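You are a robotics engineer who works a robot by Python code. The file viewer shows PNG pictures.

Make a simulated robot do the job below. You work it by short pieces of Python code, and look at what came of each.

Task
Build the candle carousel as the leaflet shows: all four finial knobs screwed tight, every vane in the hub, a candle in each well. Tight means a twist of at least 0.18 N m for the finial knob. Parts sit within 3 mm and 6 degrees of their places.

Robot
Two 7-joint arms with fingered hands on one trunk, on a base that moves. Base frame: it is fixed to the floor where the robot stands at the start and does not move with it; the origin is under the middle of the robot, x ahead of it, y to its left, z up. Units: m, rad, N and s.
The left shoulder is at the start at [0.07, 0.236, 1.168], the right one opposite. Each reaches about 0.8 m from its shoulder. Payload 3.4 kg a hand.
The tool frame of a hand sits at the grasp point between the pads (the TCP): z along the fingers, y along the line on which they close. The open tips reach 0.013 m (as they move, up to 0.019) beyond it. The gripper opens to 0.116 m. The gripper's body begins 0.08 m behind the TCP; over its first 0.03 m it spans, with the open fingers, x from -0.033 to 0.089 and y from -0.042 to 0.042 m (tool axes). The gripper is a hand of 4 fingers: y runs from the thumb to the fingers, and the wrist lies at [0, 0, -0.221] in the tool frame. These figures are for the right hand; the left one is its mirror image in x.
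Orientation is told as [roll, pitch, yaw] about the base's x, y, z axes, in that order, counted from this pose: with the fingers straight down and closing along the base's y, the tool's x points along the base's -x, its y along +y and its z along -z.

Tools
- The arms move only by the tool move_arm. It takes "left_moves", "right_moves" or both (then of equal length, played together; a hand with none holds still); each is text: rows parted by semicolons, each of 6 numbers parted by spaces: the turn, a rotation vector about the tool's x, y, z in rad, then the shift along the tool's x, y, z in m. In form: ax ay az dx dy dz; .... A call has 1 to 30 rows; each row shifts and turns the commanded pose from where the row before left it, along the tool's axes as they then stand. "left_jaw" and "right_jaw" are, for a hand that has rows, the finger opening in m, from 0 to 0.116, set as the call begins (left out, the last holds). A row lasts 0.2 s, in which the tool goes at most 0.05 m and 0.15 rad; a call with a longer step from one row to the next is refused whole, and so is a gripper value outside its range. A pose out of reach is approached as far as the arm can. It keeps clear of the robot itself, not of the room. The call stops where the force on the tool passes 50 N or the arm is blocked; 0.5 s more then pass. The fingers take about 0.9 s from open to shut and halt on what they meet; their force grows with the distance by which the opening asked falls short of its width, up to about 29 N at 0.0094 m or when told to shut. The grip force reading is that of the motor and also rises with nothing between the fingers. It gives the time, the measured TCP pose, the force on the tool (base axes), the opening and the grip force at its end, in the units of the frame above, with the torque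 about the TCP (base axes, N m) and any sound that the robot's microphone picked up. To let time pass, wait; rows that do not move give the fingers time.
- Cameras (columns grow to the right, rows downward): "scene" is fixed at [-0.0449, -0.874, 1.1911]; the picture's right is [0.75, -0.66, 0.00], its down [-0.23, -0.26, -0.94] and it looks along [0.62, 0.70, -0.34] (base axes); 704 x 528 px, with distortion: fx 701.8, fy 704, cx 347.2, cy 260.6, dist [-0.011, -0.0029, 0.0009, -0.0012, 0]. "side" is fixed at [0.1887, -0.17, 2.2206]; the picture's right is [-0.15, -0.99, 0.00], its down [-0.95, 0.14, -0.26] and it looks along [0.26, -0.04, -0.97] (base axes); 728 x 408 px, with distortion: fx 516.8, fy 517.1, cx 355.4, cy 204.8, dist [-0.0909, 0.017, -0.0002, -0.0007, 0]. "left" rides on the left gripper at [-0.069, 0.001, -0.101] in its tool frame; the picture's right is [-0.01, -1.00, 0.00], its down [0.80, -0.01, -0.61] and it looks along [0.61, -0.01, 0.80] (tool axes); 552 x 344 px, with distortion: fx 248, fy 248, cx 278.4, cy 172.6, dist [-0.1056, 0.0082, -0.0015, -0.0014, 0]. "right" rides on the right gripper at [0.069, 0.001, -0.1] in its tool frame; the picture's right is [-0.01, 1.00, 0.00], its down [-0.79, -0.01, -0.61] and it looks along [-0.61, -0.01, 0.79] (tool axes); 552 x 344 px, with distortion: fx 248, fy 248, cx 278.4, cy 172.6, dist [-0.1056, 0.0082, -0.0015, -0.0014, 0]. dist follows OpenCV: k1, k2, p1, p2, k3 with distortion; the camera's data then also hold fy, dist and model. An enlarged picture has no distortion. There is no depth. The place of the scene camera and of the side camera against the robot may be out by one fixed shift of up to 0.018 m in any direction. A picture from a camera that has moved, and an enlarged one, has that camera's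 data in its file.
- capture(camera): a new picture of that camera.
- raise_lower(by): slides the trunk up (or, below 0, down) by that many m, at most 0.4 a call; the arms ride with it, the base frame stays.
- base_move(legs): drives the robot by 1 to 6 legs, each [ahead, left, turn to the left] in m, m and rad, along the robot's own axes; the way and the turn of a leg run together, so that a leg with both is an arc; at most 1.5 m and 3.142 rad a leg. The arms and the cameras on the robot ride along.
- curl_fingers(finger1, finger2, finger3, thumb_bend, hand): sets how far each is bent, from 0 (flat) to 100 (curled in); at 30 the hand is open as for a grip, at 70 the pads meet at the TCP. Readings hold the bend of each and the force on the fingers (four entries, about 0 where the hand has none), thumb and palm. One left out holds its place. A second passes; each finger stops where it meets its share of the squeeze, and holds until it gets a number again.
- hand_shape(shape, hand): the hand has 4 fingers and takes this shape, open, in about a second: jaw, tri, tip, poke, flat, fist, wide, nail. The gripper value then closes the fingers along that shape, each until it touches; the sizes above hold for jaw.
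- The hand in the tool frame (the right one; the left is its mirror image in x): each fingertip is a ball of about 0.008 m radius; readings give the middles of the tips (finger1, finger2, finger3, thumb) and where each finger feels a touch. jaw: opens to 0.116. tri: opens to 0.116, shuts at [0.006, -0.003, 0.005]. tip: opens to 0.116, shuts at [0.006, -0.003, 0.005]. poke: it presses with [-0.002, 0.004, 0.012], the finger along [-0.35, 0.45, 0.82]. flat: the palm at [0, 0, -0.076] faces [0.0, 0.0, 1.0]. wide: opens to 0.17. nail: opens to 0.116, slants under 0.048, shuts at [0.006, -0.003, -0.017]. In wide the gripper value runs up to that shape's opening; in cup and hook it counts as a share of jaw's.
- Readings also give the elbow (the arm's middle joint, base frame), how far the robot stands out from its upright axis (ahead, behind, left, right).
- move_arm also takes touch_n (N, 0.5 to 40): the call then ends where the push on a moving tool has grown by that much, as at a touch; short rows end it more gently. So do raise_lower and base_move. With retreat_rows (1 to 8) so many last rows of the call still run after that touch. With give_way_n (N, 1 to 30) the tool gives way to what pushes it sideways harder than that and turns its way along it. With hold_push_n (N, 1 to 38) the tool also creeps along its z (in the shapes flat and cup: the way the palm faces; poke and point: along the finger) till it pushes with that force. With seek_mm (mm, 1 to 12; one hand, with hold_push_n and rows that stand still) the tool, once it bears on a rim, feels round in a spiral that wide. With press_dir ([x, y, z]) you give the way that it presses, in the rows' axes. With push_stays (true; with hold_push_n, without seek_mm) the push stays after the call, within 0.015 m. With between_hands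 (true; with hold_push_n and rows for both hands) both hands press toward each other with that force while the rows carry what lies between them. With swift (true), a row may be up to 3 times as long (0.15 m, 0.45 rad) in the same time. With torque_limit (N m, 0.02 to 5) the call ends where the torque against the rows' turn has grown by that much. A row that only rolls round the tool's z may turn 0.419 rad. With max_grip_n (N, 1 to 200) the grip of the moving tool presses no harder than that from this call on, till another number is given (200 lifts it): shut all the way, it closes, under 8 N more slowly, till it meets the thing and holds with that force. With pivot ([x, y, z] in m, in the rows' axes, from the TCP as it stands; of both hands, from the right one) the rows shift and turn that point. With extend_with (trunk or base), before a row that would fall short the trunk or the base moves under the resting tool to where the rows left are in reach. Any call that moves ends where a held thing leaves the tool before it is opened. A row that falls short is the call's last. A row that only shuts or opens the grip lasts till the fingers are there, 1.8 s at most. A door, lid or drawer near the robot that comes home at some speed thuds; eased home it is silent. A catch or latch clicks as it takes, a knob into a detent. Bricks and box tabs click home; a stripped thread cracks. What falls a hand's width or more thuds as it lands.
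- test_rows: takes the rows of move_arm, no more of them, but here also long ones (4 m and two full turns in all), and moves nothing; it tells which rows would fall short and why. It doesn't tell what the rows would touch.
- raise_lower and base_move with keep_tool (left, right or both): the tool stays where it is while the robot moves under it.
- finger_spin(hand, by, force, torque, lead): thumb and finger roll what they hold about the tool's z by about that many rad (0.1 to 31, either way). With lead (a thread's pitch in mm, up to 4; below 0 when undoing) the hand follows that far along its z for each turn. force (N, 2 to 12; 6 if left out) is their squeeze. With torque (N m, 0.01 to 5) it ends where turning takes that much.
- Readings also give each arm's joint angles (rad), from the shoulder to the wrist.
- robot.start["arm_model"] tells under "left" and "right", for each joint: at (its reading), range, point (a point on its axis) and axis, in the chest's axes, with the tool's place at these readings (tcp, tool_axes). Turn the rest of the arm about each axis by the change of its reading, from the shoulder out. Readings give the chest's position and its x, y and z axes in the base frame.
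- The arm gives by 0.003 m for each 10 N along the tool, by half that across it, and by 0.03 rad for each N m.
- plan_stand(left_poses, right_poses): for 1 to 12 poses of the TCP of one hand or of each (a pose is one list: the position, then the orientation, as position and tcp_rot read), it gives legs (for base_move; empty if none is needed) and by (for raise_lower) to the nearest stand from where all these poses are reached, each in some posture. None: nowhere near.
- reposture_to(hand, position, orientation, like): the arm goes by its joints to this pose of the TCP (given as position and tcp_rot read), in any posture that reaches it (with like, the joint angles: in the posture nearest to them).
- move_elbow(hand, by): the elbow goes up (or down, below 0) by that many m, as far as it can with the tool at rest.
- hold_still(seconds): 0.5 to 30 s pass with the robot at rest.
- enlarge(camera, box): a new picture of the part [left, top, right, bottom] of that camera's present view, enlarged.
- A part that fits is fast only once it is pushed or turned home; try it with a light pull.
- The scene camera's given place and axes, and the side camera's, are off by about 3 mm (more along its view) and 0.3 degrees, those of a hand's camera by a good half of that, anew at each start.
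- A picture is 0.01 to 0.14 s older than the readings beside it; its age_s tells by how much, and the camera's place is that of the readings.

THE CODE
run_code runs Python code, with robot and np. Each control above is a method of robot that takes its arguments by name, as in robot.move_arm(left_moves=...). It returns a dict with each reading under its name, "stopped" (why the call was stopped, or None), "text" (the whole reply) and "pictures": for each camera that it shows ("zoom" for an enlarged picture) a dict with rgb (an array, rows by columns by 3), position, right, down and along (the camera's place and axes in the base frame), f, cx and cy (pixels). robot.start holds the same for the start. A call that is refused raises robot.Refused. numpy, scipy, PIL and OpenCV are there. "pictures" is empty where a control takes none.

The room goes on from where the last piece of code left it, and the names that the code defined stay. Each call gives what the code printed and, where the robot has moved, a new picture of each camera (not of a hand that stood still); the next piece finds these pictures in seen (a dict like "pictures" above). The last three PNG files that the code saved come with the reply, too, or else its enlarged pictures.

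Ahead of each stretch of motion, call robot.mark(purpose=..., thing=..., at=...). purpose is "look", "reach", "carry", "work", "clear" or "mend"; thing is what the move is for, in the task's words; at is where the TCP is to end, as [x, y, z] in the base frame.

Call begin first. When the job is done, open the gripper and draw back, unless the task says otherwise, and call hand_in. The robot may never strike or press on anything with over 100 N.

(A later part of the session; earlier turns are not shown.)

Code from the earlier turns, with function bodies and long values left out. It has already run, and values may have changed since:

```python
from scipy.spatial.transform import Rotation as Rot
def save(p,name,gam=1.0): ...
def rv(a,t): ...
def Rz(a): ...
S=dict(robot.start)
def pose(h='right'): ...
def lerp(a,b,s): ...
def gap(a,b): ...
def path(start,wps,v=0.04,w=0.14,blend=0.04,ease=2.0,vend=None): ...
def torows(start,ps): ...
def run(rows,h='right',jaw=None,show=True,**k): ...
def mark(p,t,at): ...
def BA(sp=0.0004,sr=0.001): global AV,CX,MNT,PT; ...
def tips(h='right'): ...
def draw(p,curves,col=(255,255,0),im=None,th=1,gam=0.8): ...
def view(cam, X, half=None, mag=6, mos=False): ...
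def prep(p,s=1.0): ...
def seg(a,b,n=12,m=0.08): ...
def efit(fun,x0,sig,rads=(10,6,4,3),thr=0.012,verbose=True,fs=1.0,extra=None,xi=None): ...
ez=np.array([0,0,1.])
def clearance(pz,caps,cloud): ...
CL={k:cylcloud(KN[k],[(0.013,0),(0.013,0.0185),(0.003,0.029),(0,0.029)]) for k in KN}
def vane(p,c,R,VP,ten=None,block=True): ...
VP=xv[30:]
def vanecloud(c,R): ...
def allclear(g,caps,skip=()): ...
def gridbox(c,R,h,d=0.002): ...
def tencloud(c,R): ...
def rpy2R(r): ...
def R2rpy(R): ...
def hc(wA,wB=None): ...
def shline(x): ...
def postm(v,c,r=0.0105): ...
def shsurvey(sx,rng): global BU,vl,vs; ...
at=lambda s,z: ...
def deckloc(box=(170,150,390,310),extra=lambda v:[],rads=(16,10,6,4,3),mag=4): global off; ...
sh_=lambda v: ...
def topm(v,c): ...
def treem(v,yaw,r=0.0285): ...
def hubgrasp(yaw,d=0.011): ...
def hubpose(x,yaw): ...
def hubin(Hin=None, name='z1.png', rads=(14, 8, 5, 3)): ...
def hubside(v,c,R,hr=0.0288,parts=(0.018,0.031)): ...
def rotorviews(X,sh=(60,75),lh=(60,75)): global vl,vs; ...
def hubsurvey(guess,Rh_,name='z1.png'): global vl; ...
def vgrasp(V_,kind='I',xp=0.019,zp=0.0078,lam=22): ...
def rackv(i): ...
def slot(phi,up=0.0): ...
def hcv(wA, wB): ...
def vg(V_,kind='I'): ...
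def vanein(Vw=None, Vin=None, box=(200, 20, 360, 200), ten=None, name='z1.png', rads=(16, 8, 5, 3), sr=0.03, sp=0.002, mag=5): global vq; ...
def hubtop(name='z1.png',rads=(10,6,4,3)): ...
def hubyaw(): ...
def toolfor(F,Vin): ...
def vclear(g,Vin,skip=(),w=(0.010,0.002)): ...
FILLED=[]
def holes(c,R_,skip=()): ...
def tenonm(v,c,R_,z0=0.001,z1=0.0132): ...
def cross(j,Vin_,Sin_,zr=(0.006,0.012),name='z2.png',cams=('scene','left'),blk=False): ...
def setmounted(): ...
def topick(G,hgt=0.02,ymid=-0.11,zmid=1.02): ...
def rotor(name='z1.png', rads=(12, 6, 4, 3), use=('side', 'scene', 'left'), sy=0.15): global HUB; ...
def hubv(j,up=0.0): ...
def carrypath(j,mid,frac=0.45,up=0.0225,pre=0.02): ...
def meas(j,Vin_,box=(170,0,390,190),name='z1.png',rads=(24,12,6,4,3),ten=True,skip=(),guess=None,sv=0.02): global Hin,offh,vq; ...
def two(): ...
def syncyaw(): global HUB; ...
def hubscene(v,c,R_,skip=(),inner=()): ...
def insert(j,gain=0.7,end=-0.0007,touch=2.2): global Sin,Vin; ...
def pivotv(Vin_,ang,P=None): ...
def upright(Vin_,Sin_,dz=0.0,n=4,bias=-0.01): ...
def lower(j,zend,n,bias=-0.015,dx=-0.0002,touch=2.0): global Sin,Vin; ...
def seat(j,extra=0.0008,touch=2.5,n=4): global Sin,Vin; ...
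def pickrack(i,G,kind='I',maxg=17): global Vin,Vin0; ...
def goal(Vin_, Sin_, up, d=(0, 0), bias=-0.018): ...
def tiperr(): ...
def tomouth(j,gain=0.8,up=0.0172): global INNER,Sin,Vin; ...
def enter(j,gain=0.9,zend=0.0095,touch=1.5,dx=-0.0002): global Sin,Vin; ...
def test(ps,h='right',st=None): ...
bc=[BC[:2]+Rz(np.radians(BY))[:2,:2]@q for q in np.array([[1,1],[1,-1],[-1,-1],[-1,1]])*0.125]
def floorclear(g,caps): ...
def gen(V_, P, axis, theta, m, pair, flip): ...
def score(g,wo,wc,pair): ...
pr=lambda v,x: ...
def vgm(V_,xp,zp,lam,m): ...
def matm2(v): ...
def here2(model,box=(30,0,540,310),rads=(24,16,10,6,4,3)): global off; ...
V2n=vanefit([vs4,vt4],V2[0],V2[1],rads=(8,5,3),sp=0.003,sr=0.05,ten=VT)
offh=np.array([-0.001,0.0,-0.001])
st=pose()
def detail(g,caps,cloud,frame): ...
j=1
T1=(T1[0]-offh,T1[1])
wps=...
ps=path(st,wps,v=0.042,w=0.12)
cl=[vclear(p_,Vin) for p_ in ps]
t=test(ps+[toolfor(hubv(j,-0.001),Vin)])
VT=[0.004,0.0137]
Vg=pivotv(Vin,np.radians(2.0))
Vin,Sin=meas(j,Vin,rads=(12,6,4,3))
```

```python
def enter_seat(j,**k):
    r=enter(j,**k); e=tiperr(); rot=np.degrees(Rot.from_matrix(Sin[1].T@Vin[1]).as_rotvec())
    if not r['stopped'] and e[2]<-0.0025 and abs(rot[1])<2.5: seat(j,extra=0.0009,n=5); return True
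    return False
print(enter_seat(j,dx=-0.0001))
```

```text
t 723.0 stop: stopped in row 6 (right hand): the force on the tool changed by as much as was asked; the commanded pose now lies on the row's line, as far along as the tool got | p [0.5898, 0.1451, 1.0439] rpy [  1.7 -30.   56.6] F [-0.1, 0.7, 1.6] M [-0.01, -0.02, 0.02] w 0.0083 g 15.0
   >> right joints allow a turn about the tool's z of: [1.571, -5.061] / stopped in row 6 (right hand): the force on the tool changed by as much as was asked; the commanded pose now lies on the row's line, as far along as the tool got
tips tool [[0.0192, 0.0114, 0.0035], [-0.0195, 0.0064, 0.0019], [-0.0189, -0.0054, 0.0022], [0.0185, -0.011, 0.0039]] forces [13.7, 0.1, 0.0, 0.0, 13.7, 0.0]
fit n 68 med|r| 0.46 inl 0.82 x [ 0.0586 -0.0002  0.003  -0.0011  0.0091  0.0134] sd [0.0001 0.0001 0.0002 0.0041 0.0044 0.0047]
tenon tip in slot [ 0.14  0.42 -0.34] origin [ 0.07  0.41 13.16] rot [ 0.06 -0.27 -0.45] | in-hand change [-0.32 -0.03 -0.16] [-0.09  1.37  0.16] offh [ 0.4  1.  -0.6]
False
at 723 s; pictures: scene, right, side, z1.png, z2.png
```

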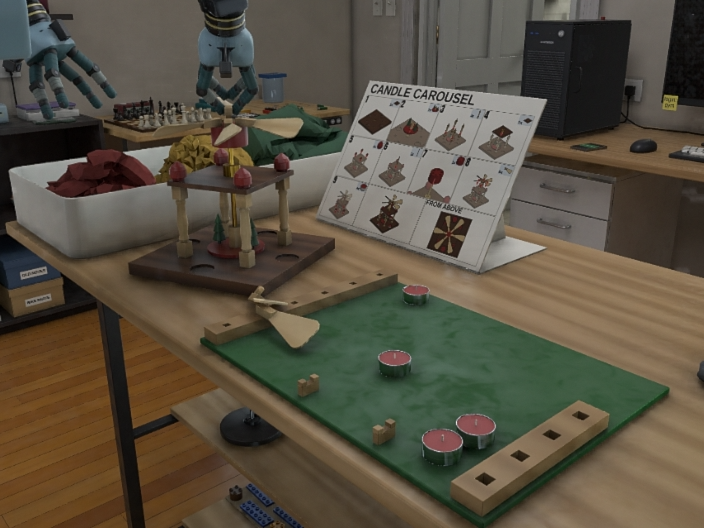

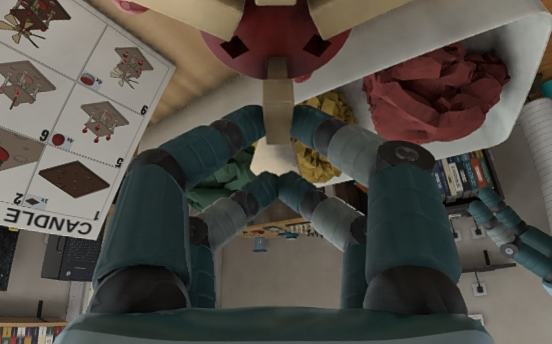

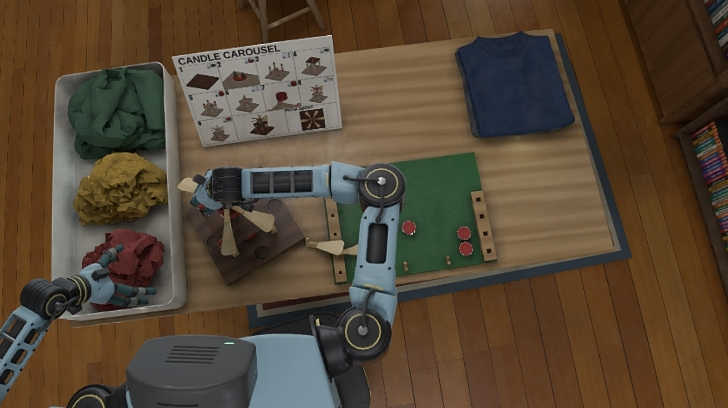

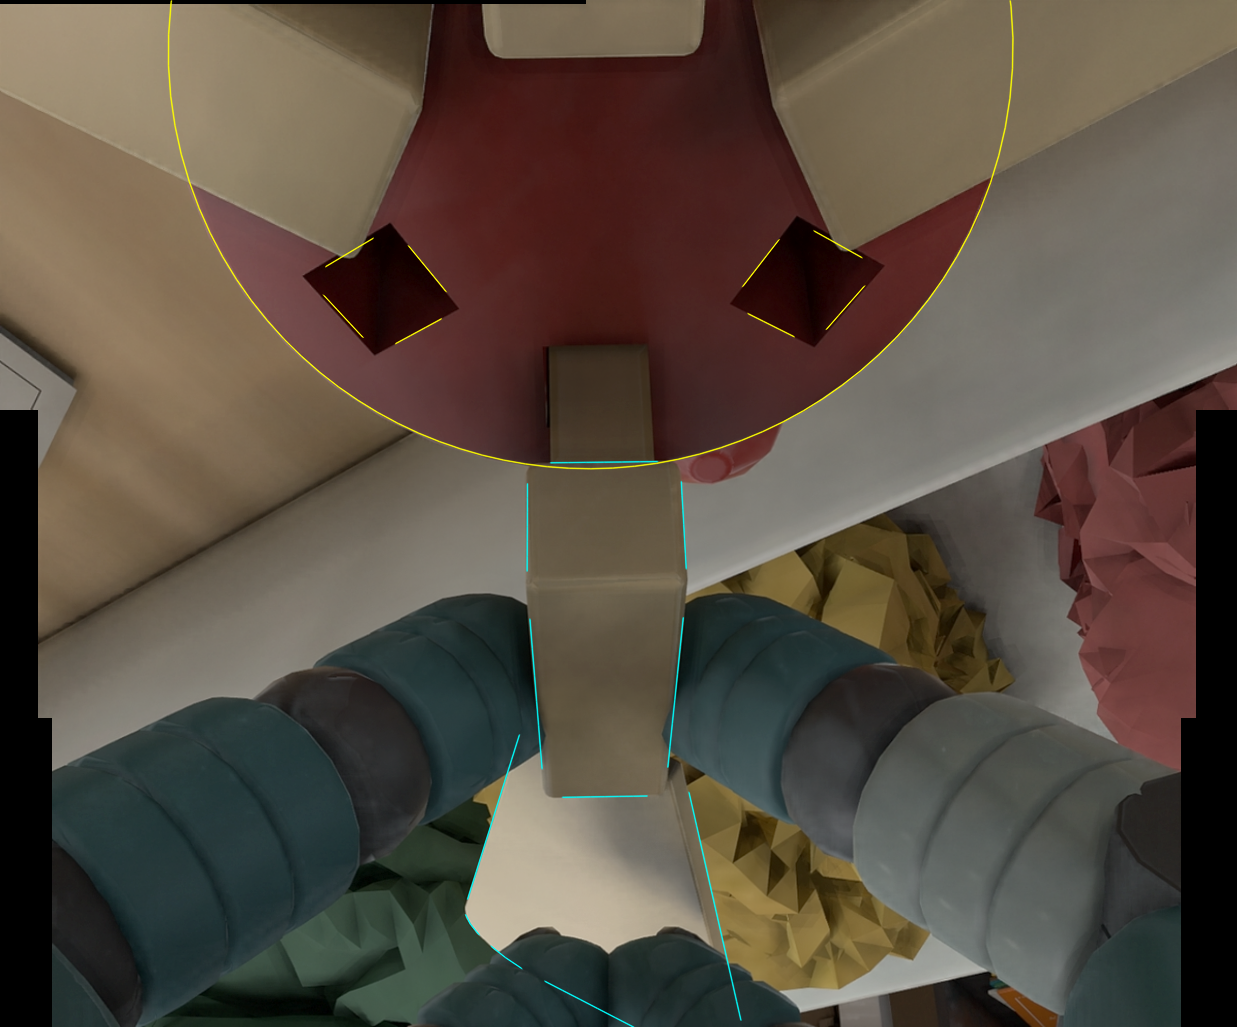

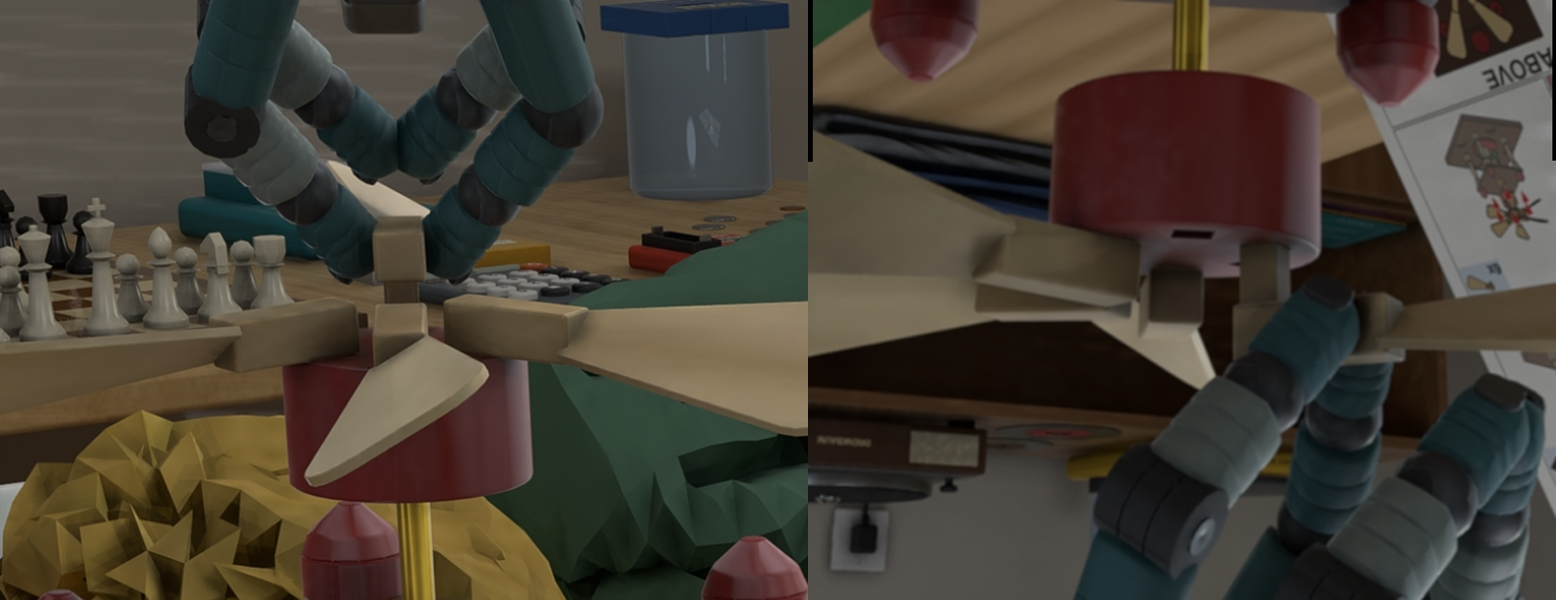

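```python
def retry(j,up=0.0012,gain=1.3,zend=0.0098,touch=1.5):
    global Vin,Sin
    e=tiperr(); z0=e[2]+0.0135; d=(1-gain)*e[:2]
    ps=[goal(Vin,Sin,z0+up,e[:2]*0.6,bias=-0.01),goal(Vin,Sin,z0+up,d,bias=-0.015)]+[goal(Vin,Sin,z,d,bias=-0.015) for z in z0+up+(zend-z0-up)*np.array([0.15,0.4,0.7,1.0])]
    r=run(torows(pose(),ps),touch_n=touch); tips()
    Vin,Sin=meas(j,Vin,rads=(20,14,10,6,4,3),skip=(j,),ten=False,sv=0.05); two(); return r
r=retry(j)
```

```text
t 724.7 stop: None | p [0.5902, 0.1448, 1.0395] rpy [  1.6 -30.4  57.1] F [-0.4, 1.0, 0.1] M [-0.03, 0.01, 0.0] w 0.0083 g 14.6
   >> right joints allow a turn about the tool's z of: [1.571, -5.236]
tips tool [[0.0192, 0.0114, 0.0035], [-0.0195, 0.0064, 0.0019], [-0.0189, -0.0054, 0.0022], [0.0185, -0.011, 0.0039]] forces [13.6, 0.0, 0.1, 0.0, 13.6, 0.0]
fit n 59 med|r| 0.53 inl 0.9 x [0.0563 0.0006 0.     0.0174 0.0044 0.0128] sd [0.0001 0.0001 0.0002 0.0043 0.0048 0.0052]
tenon tip in slot [-0.2  -0.09 -4.54] origin [-0.5  -0.06  8.96] rot [-0.12 -1.28 -0.03] | in-hand change [0.33 0.02 0.16] [ 0.15 -1.61 -0.11] offh [-0.2  0.6  0.5]
at 725 s; pictures: scene, right, side, z1.png, z2.png
```

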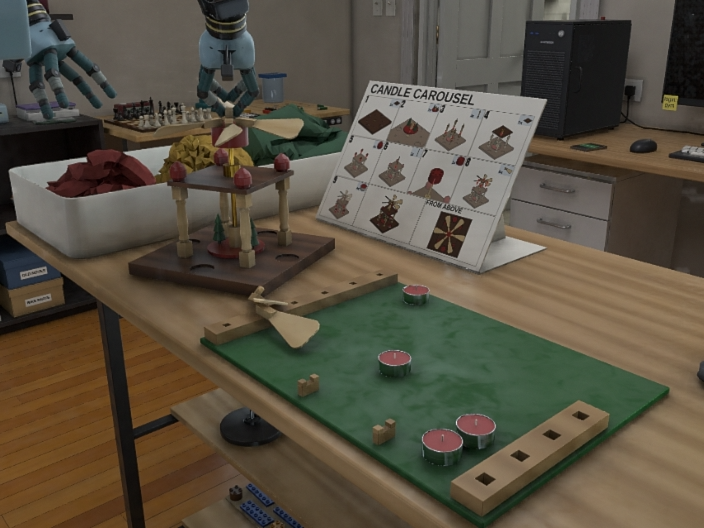

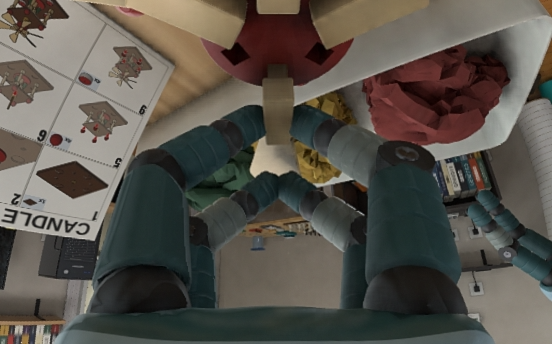

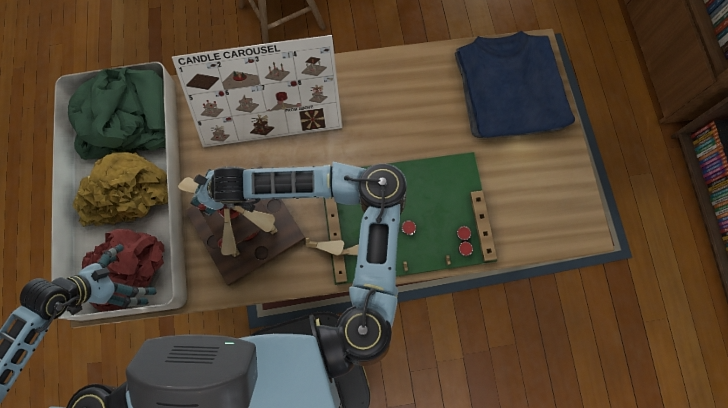

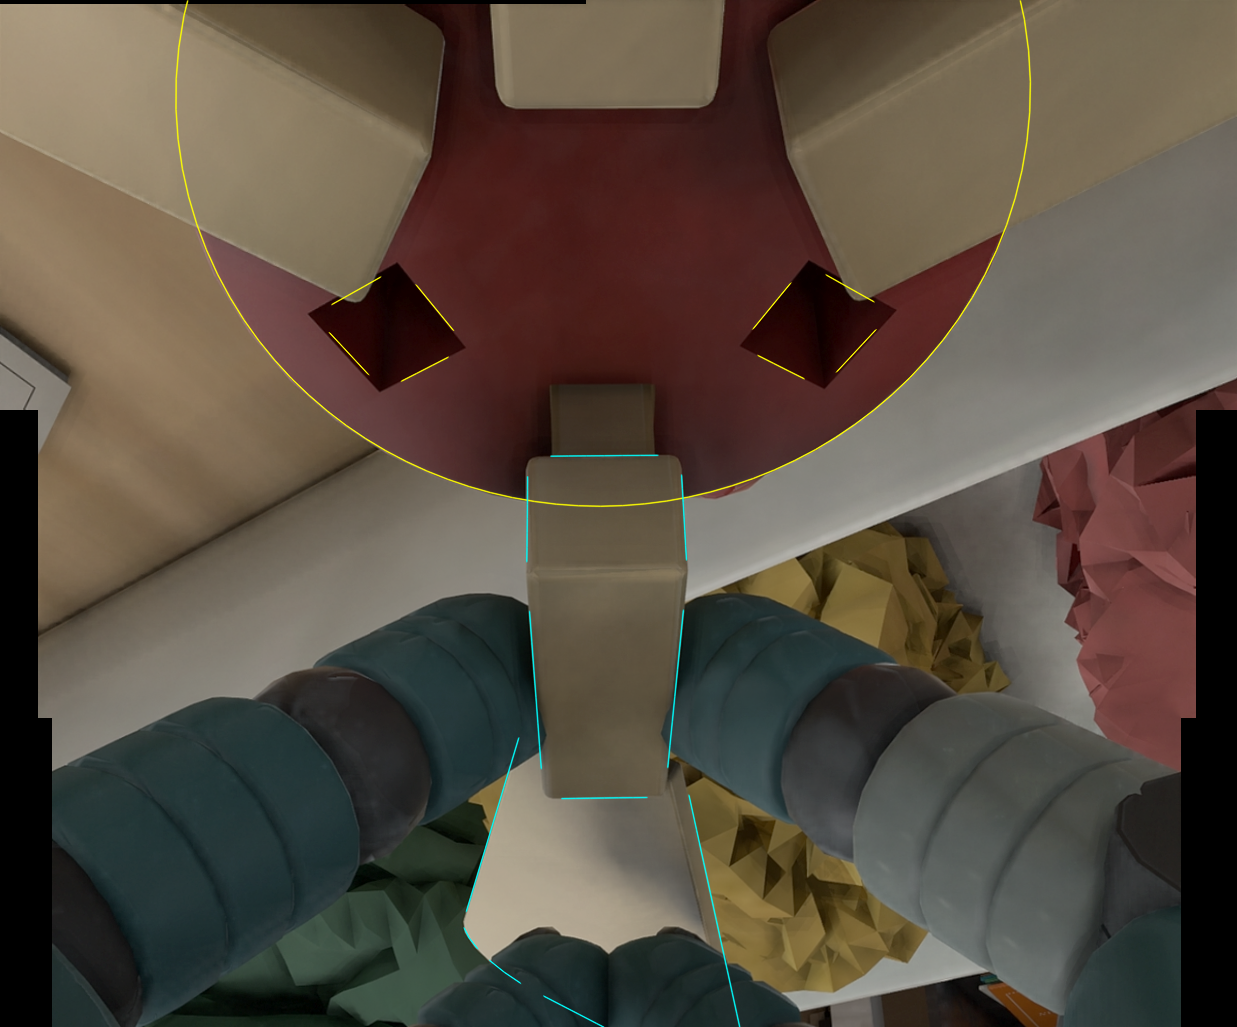

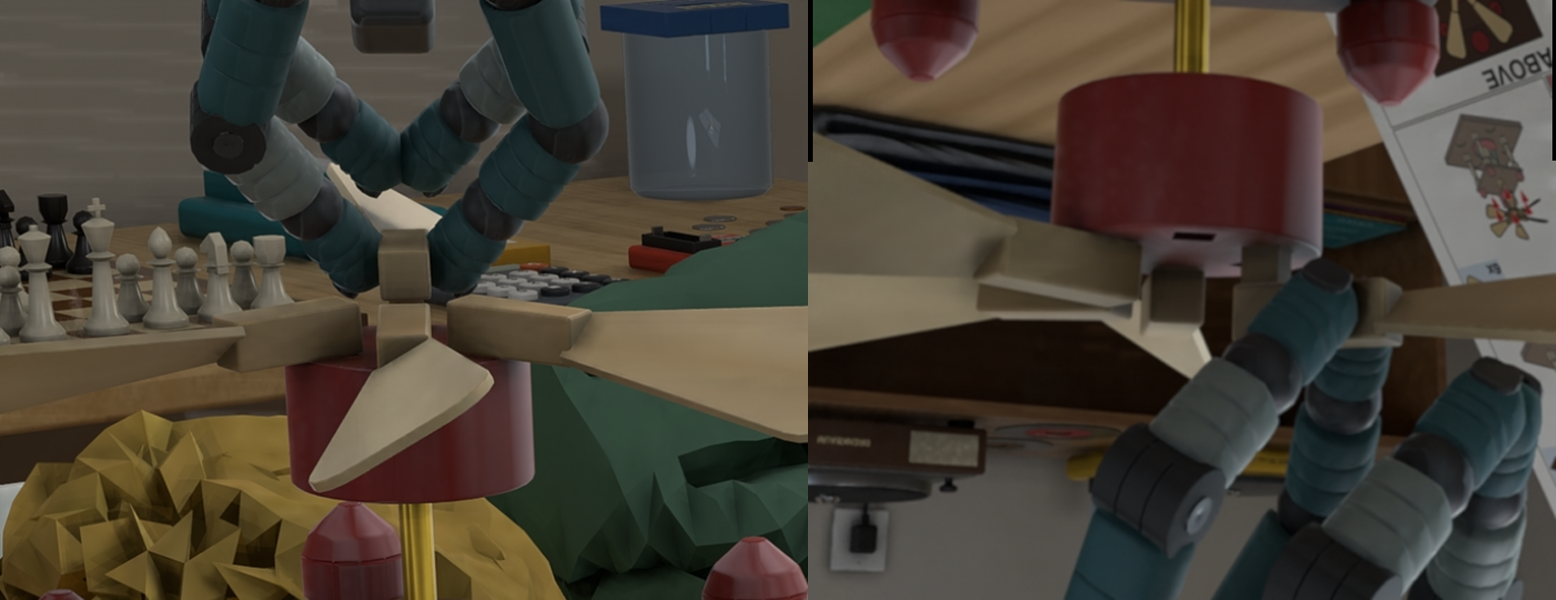

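```python
seat(j,extra=0.0009,n=5)
```

```text
t 726.0 stop: None | p [0.5891, 0.1457, 1.0306] rpy [  1.6 -30.4  57.1] F [0.6, 1.1, 1.8] M [-0.03, 0.01, 0.0] w 0.0083 g 15.4
   >> right joints allow a turn about the tool's z of: [1.571, -5.236]
tips tool [[0.0192, 0.0114, 0.0035], [-0.0195, 0.0064, 0.0019], [-0.0189, -0.0054, 0.0022], [0.0185, -0.011, 0.0039]] forces [13.8, 0.1, 0.1, 0.1, 13.9, 0.0]
fit n 61 med|r| 0.41 inl 0.77 x [ 0.0522  0.0003 -0.0075  0.004   0.0015  0.0135] sd [0.0001 0.0001 0.0002 0.0038 0.0048 0.0059]
tenon tip in slot [ -0.13   0.32 -12.63] origin [-0.32  0.22  0.87] rot [ 0.44 -0.8   0.09] | in-hand change [-0.21 -0.04 -0.26] [0.04 1.06 0.17] offh [0.7 0.1 0.8]
at 726 s; pictures: scene, right, side, z1.png, z2.png
```

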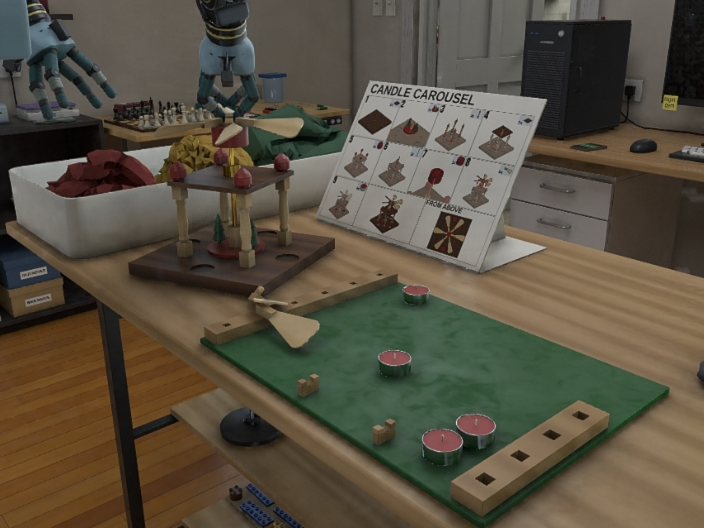

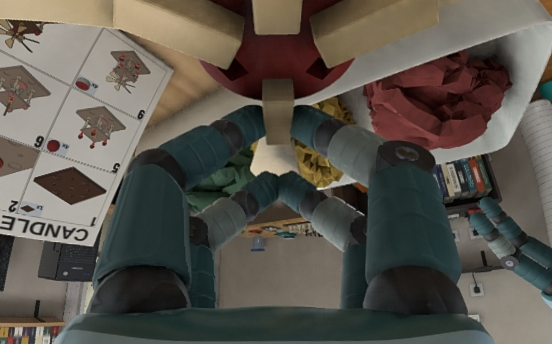

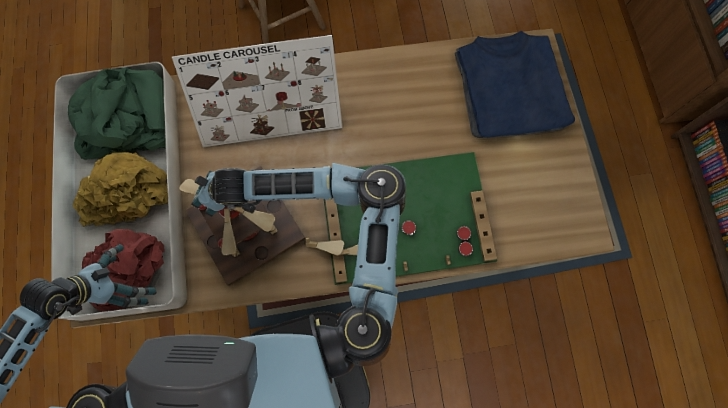

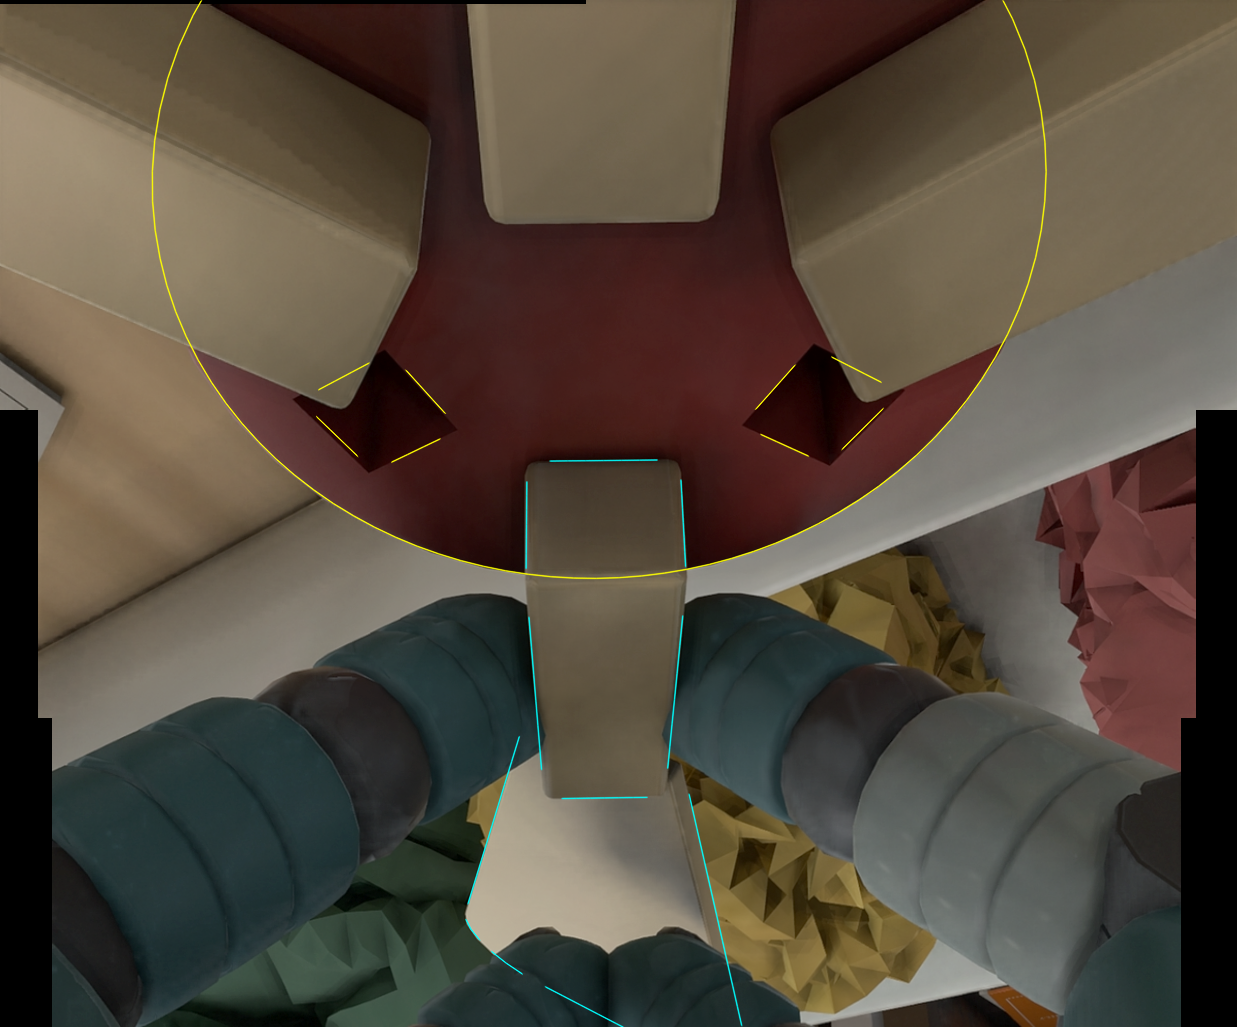

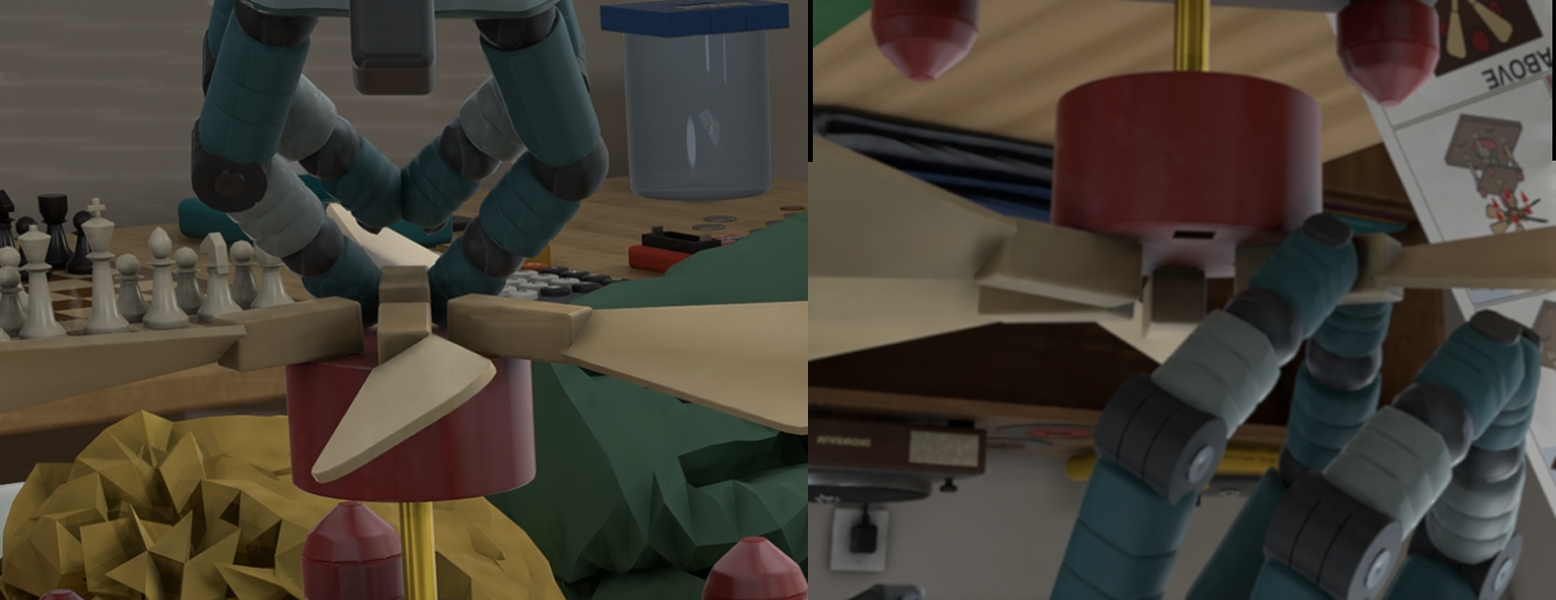

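```python
syncyaw(); FILLED.append(1); setmounted(); INNER=[]
V2=V2n; CL['w2']=np.vstack([vanecloud(*V2),tencloud(*V2)]); own=np.vstack([CL['w2'],gridbox(V2[0]+V2[1]@[0.011,0,0.006],V2[1],[0.0164,0.006,0.006],0.001)])
vb=view('scene',[0.5,-0.04,0.79],half=(75,36)); prep(vb)
e1=lambda x:[seg(np.r_[bc[2],x[0]],np.r_[bc[1],x[0]],20,0.2),seg(np.r_[bc[2],x[0]],np.r_[bc[3],x[0]],20,0.2)]
zt=efit(lambda x:[(vb,e1(x))],[0.8007],[0.003],rads=(8,5,3)); zb=efit(lambda x:[(vb,e1(x))],[0.7810],[0.003],rads=(12,8,5,3))
save(draw(vb,e1(zt)+e1(zb)+vane(vb,*V2,VP,VT),gam=0.6),'z1.png')
blk=gridbox(V2[0]+V2[1]@[0.011,0,0.006],V2[1],[0.0164,0.006,0.006],0.001)
for zp in(-0.009,-0.010):
  for th in(-15,-8,0):
    for m in(-20,-15,-10):
        g=gen(V2,np.array([0,0,zp]),'y',np.radians(th),np.radians(m),'A',-1); caps=hc(0.013)
        A=[c for c in hc(0.013) if abs(c[0][0]-0.019)<1e-6]; Ac=[c for c in hc(0.004) if abs(c[0][0]-0.019)<1e-6]
        B=[c for c in hc(0.013) if abs(c[0][0]+0.019)<1e-6]; Bc=[c for c in hc(0.004,0) if abs(c[0][0]+0.019)<1e-6]
        print(zp,th,m,np.round(np.degrees(R2rpy(g[1]))),allclear(g,caps,skip=('w2',)),'floor',round(1000*floorclear(g,caps),1),'A-block',round(1000*clearance(g,A,blk),1),round(1000*clearance(g,Ac,blk),1),'B',round(1000*clearance(g,B,own),1),round(1000*clearance(g,Bc,own),1))
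print(S['left_joint angles'],S['left_position'],np.round(pose('left')[1],2),S['left_fingertips'],S['left_shape'],S['left_elbow'],MNT['left'])
```

```text
hub yaw -3.16
fit n 27 med|r| 0.55 inl 0.93 x [0.8005] sd [0.0001]
fit n 33 med|r| 0.22 inl 1.0 x [0.7812] sd [0.0001]
-0.009 -15 -20 [-28. -28. -97.] [('m5', -35.9), ('pillars', -8.1), ('base', 2.9)] floor 2.4 A-block -0.1 -2.4 B 10.1 9.9
-0.009 -15 -15 [-33. -28. -97.] [('m5', -21.8), ('pillars', 0.3), ('base', 3.0)] floor 1.5 A-block 0.8 -1.6 B 11.0 10.4
-0.009 -15 -10 [-38. -28. -97.] [('m5', -5.7), ('base', 3.1), ('pillars', 8.5)] floor 0.6 A-block 1.8 -0.7 B 11.9 10.4
-0.009 -8 -20 [ -26.  -24. -103.] [('m5', -41.2), ('pillars', -2.0), ('base', 3.3)] floor 2.6 A-block -0.1 -2.5 B 7.3 6.6
-0.009 -8 -15 [ -31.  -24. -103.] [('m5', -26.3), ('base', 3.3), ('pillars', 6.8)] floor 1.7 A-block 0.8 -1.6 B 8.1 6.5
-0.009 -8 -10 [ -36.  -24. -103.] [('m5', -8.7), ('base', 3.4), ('rack', 12.3)] floor 0.7 A-block 1.7 -0.8 B 7.7 5.9
-0.009 0 -20 [ -24.  -18. -109.] [('m5', -18.5), ('base', 3.9), ('pillars', 8.1)] floor 2.9 A-block -0.2 -2.5 B 4.7 2.0
-0.009 0 -15 [ -29.  -18. -109.] [('m5', -9.4), ('base', 3.7), ('rack', 11.4)] floor 1.8 A-block 0.8 -1.6 B 3.7 1.3
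-0.009 0 -10 [ -34.  -18. -109.] [('base', 3.6), ('m5', 4.6), ('rack', 7.1)] floor 0.8 A-block 1.7 -0.8 B 2.7 0.6
-0.01 -15 -20 [-28. -28. -97.] [('m5', -36.2), ('pillars', -7.3), ('base', 3.2)] floor 3.1 A-block 0.4 -1.6 B 10.8 10.8
-0.01 -15 -15 [-33. -28. -97.] [('m5', -22.2), ('pillars', 1.0), ('base', 3.2)] floor 2.2 A-block 1.4 -0.7 B 11.7 11.3
-0.01 -15 -10 [-38. -28. -97.] [('m5', -5.9), ('base', 3.3), ('pillars', 9.2)] floor 1.3 A-block 2.4 0.1 B 12.7 11.4
-0.01 -8 -20 [ -26.  -24. -103.] [('m5', -41.7), ('pillars', -1.3), ('base', 3.6)] floor 3.3 A-block 0.3 -1.6 B 7.9 7.4
-0.01 -8 -15 [ -31.  -24. -103.] [('m5', -26.3), ('base', 3.6), ('pillars', 7.4)] floor 2.3 A-block 1.3 -0.7 B 8.7 7.5
-0.01 -8 -10 [ -36.  -24. -103.] [('m5', -8.8), ('base', 3.5), ('rack', 12.7)] floor 1.4 A-block 2.4 0.1 B 8.6 6.8
-0.01 0 -20 [ -24.  -18. -109.] [('m5', -18.7), ('base', 4.0), ('pillars', 8.5)] floor 3.6 A-block 0.3 -1.6 B 5.1 2.9
-0.01 0 -15 [ -29.  -18. -109.] [('m5', -9.4), ('base', 4.0), ('rack', 11.9)] floor 2.5 A-block 1.3 -0.8 B 4.7 2.3
-0.01 0 -10 [ -34.  -18. -109.] [('base', 3.8), ('m5', 4.4), ('rack', 7.6)] floor 1.5 A-block 2.3 0.1 B 3.6 1.6
[1.422, 1.688, -1.658, 2.386, -1.466, 0.929, 1.031] [0.4185, 0.3371, 1.04] [[ 0.47 -0.84  0.27]
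 [-0.72 -0.55 -0.42]
 [ 0.5  -0.   -0.86]] [[-0.0193, 0.0657, 0.005], [0.0186, 0.0657, 0.0056], [0.0194, -0.0659, 0.0051], [-0.0196, -0.0668, 0.0054]] jaw [0.0895, 0.565, 1.2901] [-0.0001  0.0014  0.0005 -0.0012  0.0034  0.003 ]
at 726 s; pictures: z1.png
```

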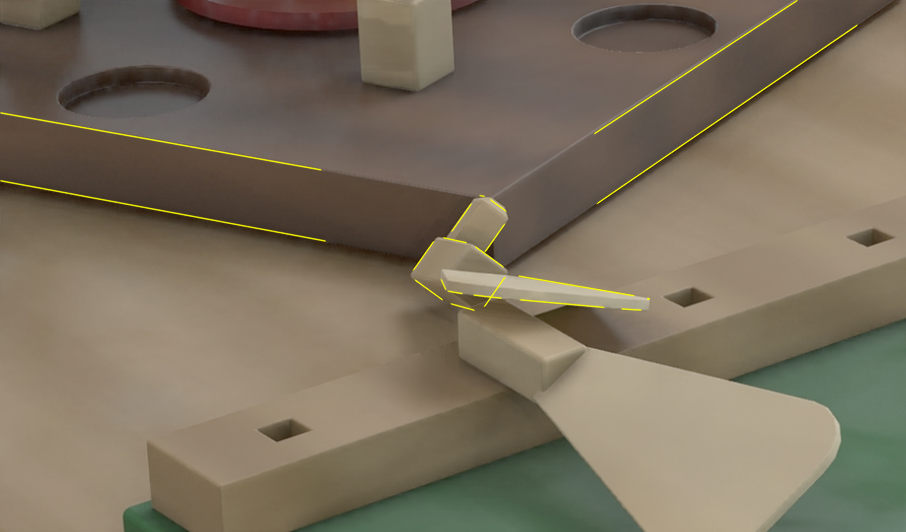

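```python
TABLE=0.7812
def gw(V_,th=2,m=-10,zp=-0.0098): return gen(V_,np.array([0,0,zp]),'y',np.radians(th),np.radians(m),'A',-1)
G=gw(V2); caps=hc(0.014)
print(np.round(G[0],4),np.round(np.degrees(R2rpy(G[1]))),allclear(G,caps),1000*floorclear(G,caps),'wrist',np.round(G[0]-0.221*G[1][:,2],3))
ap=-G[1][:,2]*0.7+np.array([0,-0.15,0.3]); ap/=np.linalg.norm(ap); print(ap)
for s in(0.003,0.006,0.01,0.015,0.022,0.035,0.05): print(s,allclear((G[0]+ap*s,G[1]),caps),allclear((G[0]-G[1][:,2]*s,G[1]),caps))
# hand-over frames
def HO(roll,c=np.array([0.553,0.128,1.085]),az=116): return c,Rz(np.radians(az))@rv([1,0,0],np.radians(roll))
OAL=np.array([-0.0192,0,0.0046]); OBL=np.array([0.0192,0,0.0046])
def lgrip(F,sgn,pair,xp=0.088,back=0.0):
    c,Rv=F; n=Rv@rv([1,0,0],VP[8])@ez; z=-Rv[:,0]; y=sgn*n; Q=np.c_[np.cross(y,z),y,z]
    return c+Rv@[xp+back,0,VP[9]]-Q@(OAL if pair=='A' else OBL),Q
stl=pose('left')
for sgn in(1,-1):
  for pair in 'AB':
    for dr in(1,-1):
        L0=lgrip(HO(180),sgn,pair,back=0.04); seq=[L0]+[lgrip(HO(180+dr*a),sgn,pair) for a in(0,45,90,135,180)]
        cam=[np.round((g[1]@[-0.069,0,0])[2],3) for g in seq[1:]]
        print(sgn,pair,dr,'turn to start',round(np.degrees(gap(stl,L0)[1])),'cam z',cam,test(seq,'left').split('\n')[0][:170])
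```

```text
[ 0.4894 -0.0809  0.8089] [ -33.  -16. -110.] [('w2', 1.9), ('base', 4.1), ('rack', 6.1)] 1.763129015185605 wrist [ 0.621 -0.074  0.986]
[ 0.4315 -0.1329  0.8922]
0.003 [('w2', 1.1), ('base', 4.9), ('rack', 7.8)] [('w2', 1.4), ('base', 4.6), ('rack', 7.9)]
0.006 [('w2', 1.1), ('base', 5.6), ('m5', 9.2)] [('w2', 1.7), ('base', 5.1), ('m5', 8.6)]
0.01 [('w2', 2.3), ('base', 6.8), ('m5', 9.2)] [('w2', 3.3), ('base', 6.0), ('m5', 8.2)]
0.015 [('w2', 5.3), ('base', 8.9), ('m5', 9.5)] [('w2', 6.6), ('base', 7.4), ('m5', 8.1)]
0.022 [('m5', 10.5), ('w2', 10.8), ('base', 13.1)] [('m5', 8.3), ('base', 10.7), ('w2', 12.3)]
0.035 [('m5', 13.7), ('w2', 22.6), ('base', 23.2)] [('m5', 10.6), ('base', 19.0), ('w2', 23.8)]
0.05 [('m5', 19.7), ('deck', 33.6), ('base', 36.2)] [('m5', 14.6), ('deck', 29.9), ('base', 30.2)]
1 A 1 turn to start 86 cam z [np.float64(-0.034), np.float64(-0.067), np.float64(-0.06), np.float64(-0.018), np.float64(0.034)] every row is in reach
1 A -1 turn to start 86 cam z [np.float64(-0.034), np.float64(0.018), np.float64(0.06), np.float64(0.067), np.float64(0.034)] left hand would fall short: row 5, 6 (row 5: joint 7 at its end (1 is at the shoulder); short by 0.002 m and 0.122 rad; another posture of the arm reaches the last pose; 
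1 B 1 turn to start 86 cam z [np.float64(-0.034), np.float64(-0.067), np.float64(-0.06), np.float64(-0.018), np.float64(0.034)] every row is in reach
1 B -1 turn to start 86 cam z [np.float64(-0.034), np.float64(0.018), np.float64(0.06), np.float64(0.067), np.float64(0.034)] left hand would fall short: row 6 (row 6: joint 7 at its end (1 is at the shoulder); short by 0.016 m and 0.785 rad; another posture of the arm reaches the last pose; wit
-1 A 1 turn to start 125 cam z [np.float64(0.034), np.float64(0.067), np.float64(0.06), np.float64(0.018), np.float64(-0.034)] left hand would fall short: row 5, 6 (row 5: joint 3, 7 at its end (1 is at the shoulder); short by 0.003 m and 0.105 rad; another posture of the arm reaches the last pos
-1 A -1 turn to start 125 cam z [np.float64(0.034), np.float64(-0.018), np.float64(-0.06), np.float64(-0.067), np.float64(-0.034)] every row is in reach
-1 B 1 turn to start 125 cam z [np.float64(0.034), np.float64(0.067), np.float64(0.06), np.float64(0.018), np.float64(-0.034)] left hand would fall short: row 6 (row 6: joint 2, 7 at its end (1 is at the shoulder); short by 0.013 m and 0.785 rad; another posture of the arm reaches the last pose; 
-1 B -1 turn to start 125 cam z [np.float64(0.034), np.float64(-0.018), np.float64(-0.06), np.float64(-0.067), np.float64(-0.034)] every row is in reach
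at 726 s; pictures: scene, side
```

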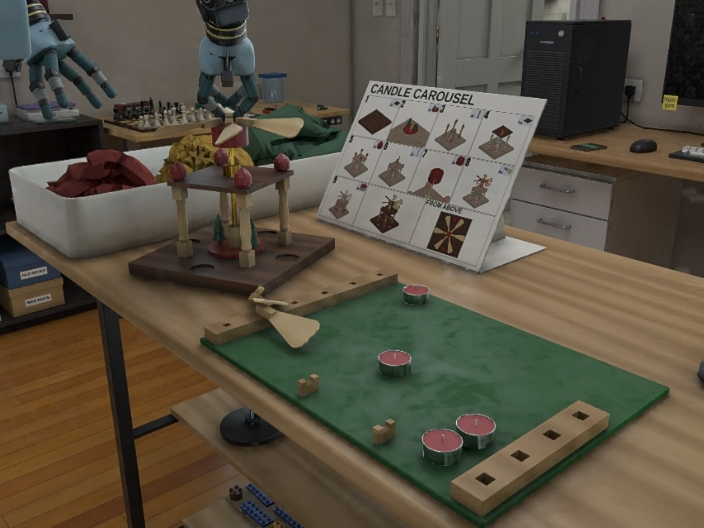

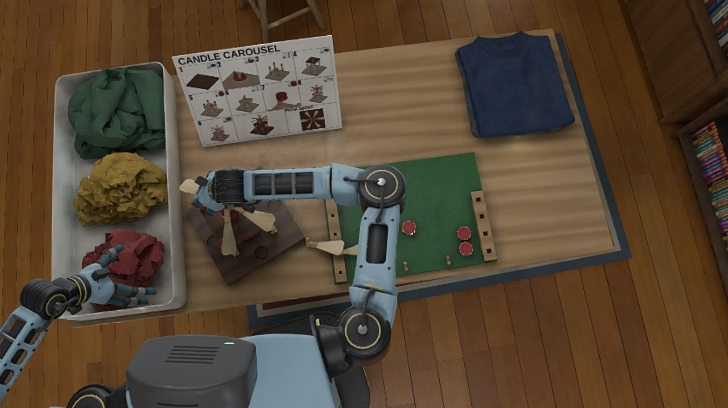

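```python
mark('clear','vane',pose()[0]+[0,0,0.05])
run([np.zeros(6)]*2,jaw=0.019); tips()
st=pose(); offm=np.array([-0.001,-0.002,-0.002]); hov=(G[0]-offm+ap*0.024,G[1])
D_=np.radians
wps=[(st[0]+[0,0,0.05],st[1],0.018),(np.array([0.57,0.02,1.10]),rpy2R([0,D_(-15),D_(120)]),0.05),(np.array([0.545,-0.11,1.07]),rpy2R([D_(-10),D_(-8),D_(190)]),0.05),(hov[0]+[0.012,-0.045,0.07],rpy2R([D_(-30),D_(-14),D_(245)]),0.04),(hov[0]+ap*0.012+[0,-0.004,0],hov[1],0.01),hov]
ps=path(st,wps,v=0.04,w=0.148)
for p_ in ps: print(np.round(p_[0],3),np.round(np.degrees(R2rpy(p_[1]))),allclear(p_,hc(0.019)))
print(len(ps),test(ps[1::2]+[hov,(G[0]-offm,G[1])]))
```

```text
t 727.5 stop: None | p [0.5904, 0.1456, 1.0308] rpy [  1.6 -30.4  57.1] F [0.7, -0.6, 0.2] M [0.0, 0.01, 0.03] w 0.0201 g 0.0
   >> right joints allow a turn about the tool's z of: [1.571, -5.236]
tips tool [[0.019, 0.0171, 0.0036], [-0.0192, 0.0172, 0.0045], [-0.019, -0.0173, 0.0044], [0.0198, -0.0168, 0.0041]] forces [0.1, 0.0, 0.0, 0.0, 0.0, 0.0]
[0.59  0.146 1.044] [  2. -30.  57.] [('m1', 4.5), ('hubup', 11.6), ('m3', 27.4)]
[0.59  0.145 1.07 ] [  2. -30.  58.] [('m1', 26.2), ('hubup', 36.4), ('m3', 39.9)]
[0.588 0.128 1.083] [  0. -29.  66.] [('m1', 37.9), ('m3', 41.7), ('m5', 44.8)]
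[0.585 0.112 1.086] [ -1. -27.  75.] [('m5', 41.8), ('m4', 42.1), ('m3', 42.8)]
[0.582 0.096 1.088] [ -1. -25.  83.] [('m5', 43.7), ('m4', 43.9), ('m3', 48.0)]
[0.58  0.079 1.091] [ -2. -22.  91.] [('m5', 47.5), ('m4', 48.9), ('m3', 58.8)]
[0.577 0.063 1.093] [ -2. -20.  99.] [('m5', 49.4), ('m4', 54.1), ('m3', 66.0)]
[0.574 0.046 1.095] [ -2. -19. 108.] [('m5', 51.9), ('m4', 57.4), ('m3', 74.1)]
[0.571 0.03  1.096] [ -2. -17. 116.] [('m5', 54.7), ('m4', 60.3), ('hubup', 80.0)]
[0.568 0.013 1.095] [ -2. -16. 124.] [('m5', 58.0), ('m4', 60.7), ('hubup', 84.2)]
[ 0.565 -0.003  1.093] [ -3. -15. 133.] [('m4', 57.7), ('m5', 61.0), ('hubup', 90.3)]
[ 0.562 -0.019  1.091] [ -4. -14. 141.] [('m4', 57.3), ('m5', 63.3), ('hubup', 98.3)]
[ 0.559 -0.035  1.087] [ -5. -14. 150.] [('m4', 59.8), ('m5', 65.2), ('hubup', 108.2)]
[ 0.556 -0.051  1.084] [ -7. -13. 159.] [('m4', 58.9), ('m5', 68.4), ('hubup', 120.2)]
[ 0.553 -0.067  1.08 ] [ -8. -12. 167.] [('m4', 62.5), ('m5', 73.5), ('knobs', 132.7)]
[ 0.55  -0.081  1.074] [ -9. -11. 175.] [('m4', 68.5), ('m5', 78.4), ('knobs', 137.4)]
[ 0.547 -0.094  1.065] [ -10.  -10. -176.] [('m4', 75.8), ('m5', 82.6), ('knobs', 137.1)]
[ 0.543 -0.105  1.052] [ -12.  -10. -167.] [('m4', 81.0), ('m5', 85.9), ('knobs', 132.9)]
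[ 0.538 -0.113  1.034] [ -14.  -11. -159.] [('m4', 74.3), ('m5', 86.7), ('knobs', 124.6)]
[ 0.533 -0.116  1.01 ] [ -16.  -12. -151.] [('m4', 64.7), ('m5', 83.7), ('knobs', 113.0)]
[ 0.528 -0.119  0.984] [ -19.  -13. -142.] [('m4', 62.2), ('m5', 74.9), ('knobs', 104.1)]
[ 0.524 -0.121  0.958] [ -23.  -14. -134.] [('m5', 54.4), ('m4', 68.9), ('knobs', 96.6)]
[ 0.519 -0.124  0.932] [ -26.  -14. -125.] [('m5', 42.0), ('m4', 81.9), ('knobs', 91.8)]
[ 0.513 -0.12   0.9  ] [ -30.  -15. -117.] [('m5', 38.9), ('rack', 72.1), ('knobs', 80.1)]
[ 0.508 -0.102  0.865] [ -32.  -16. -112.] [('m5', 39.1), ('rack', 45.1), ('deck', 48.6)]
[ 0.505 -0.088  0.843] [ -33.  -16. -110.] [('m5', 16.8), ('w2', 26.5), ('rack', 26.6)]
[ 0.501 -0.082  0.832] [ -33.  -16. -110.] [('m5', 9.1), ('w2', 15.0), ('base', 15.2)]
27 every row is in reach
right fingertips at the last pose, as now bent (base frame): [[0.506, -0.069, 0.792], [0.494, -0.103, 0.803], [0.469, -0.088, 0.821], [0.482, -0.054, 0.81]]
at 728 s; pictures: scene, right, side
```

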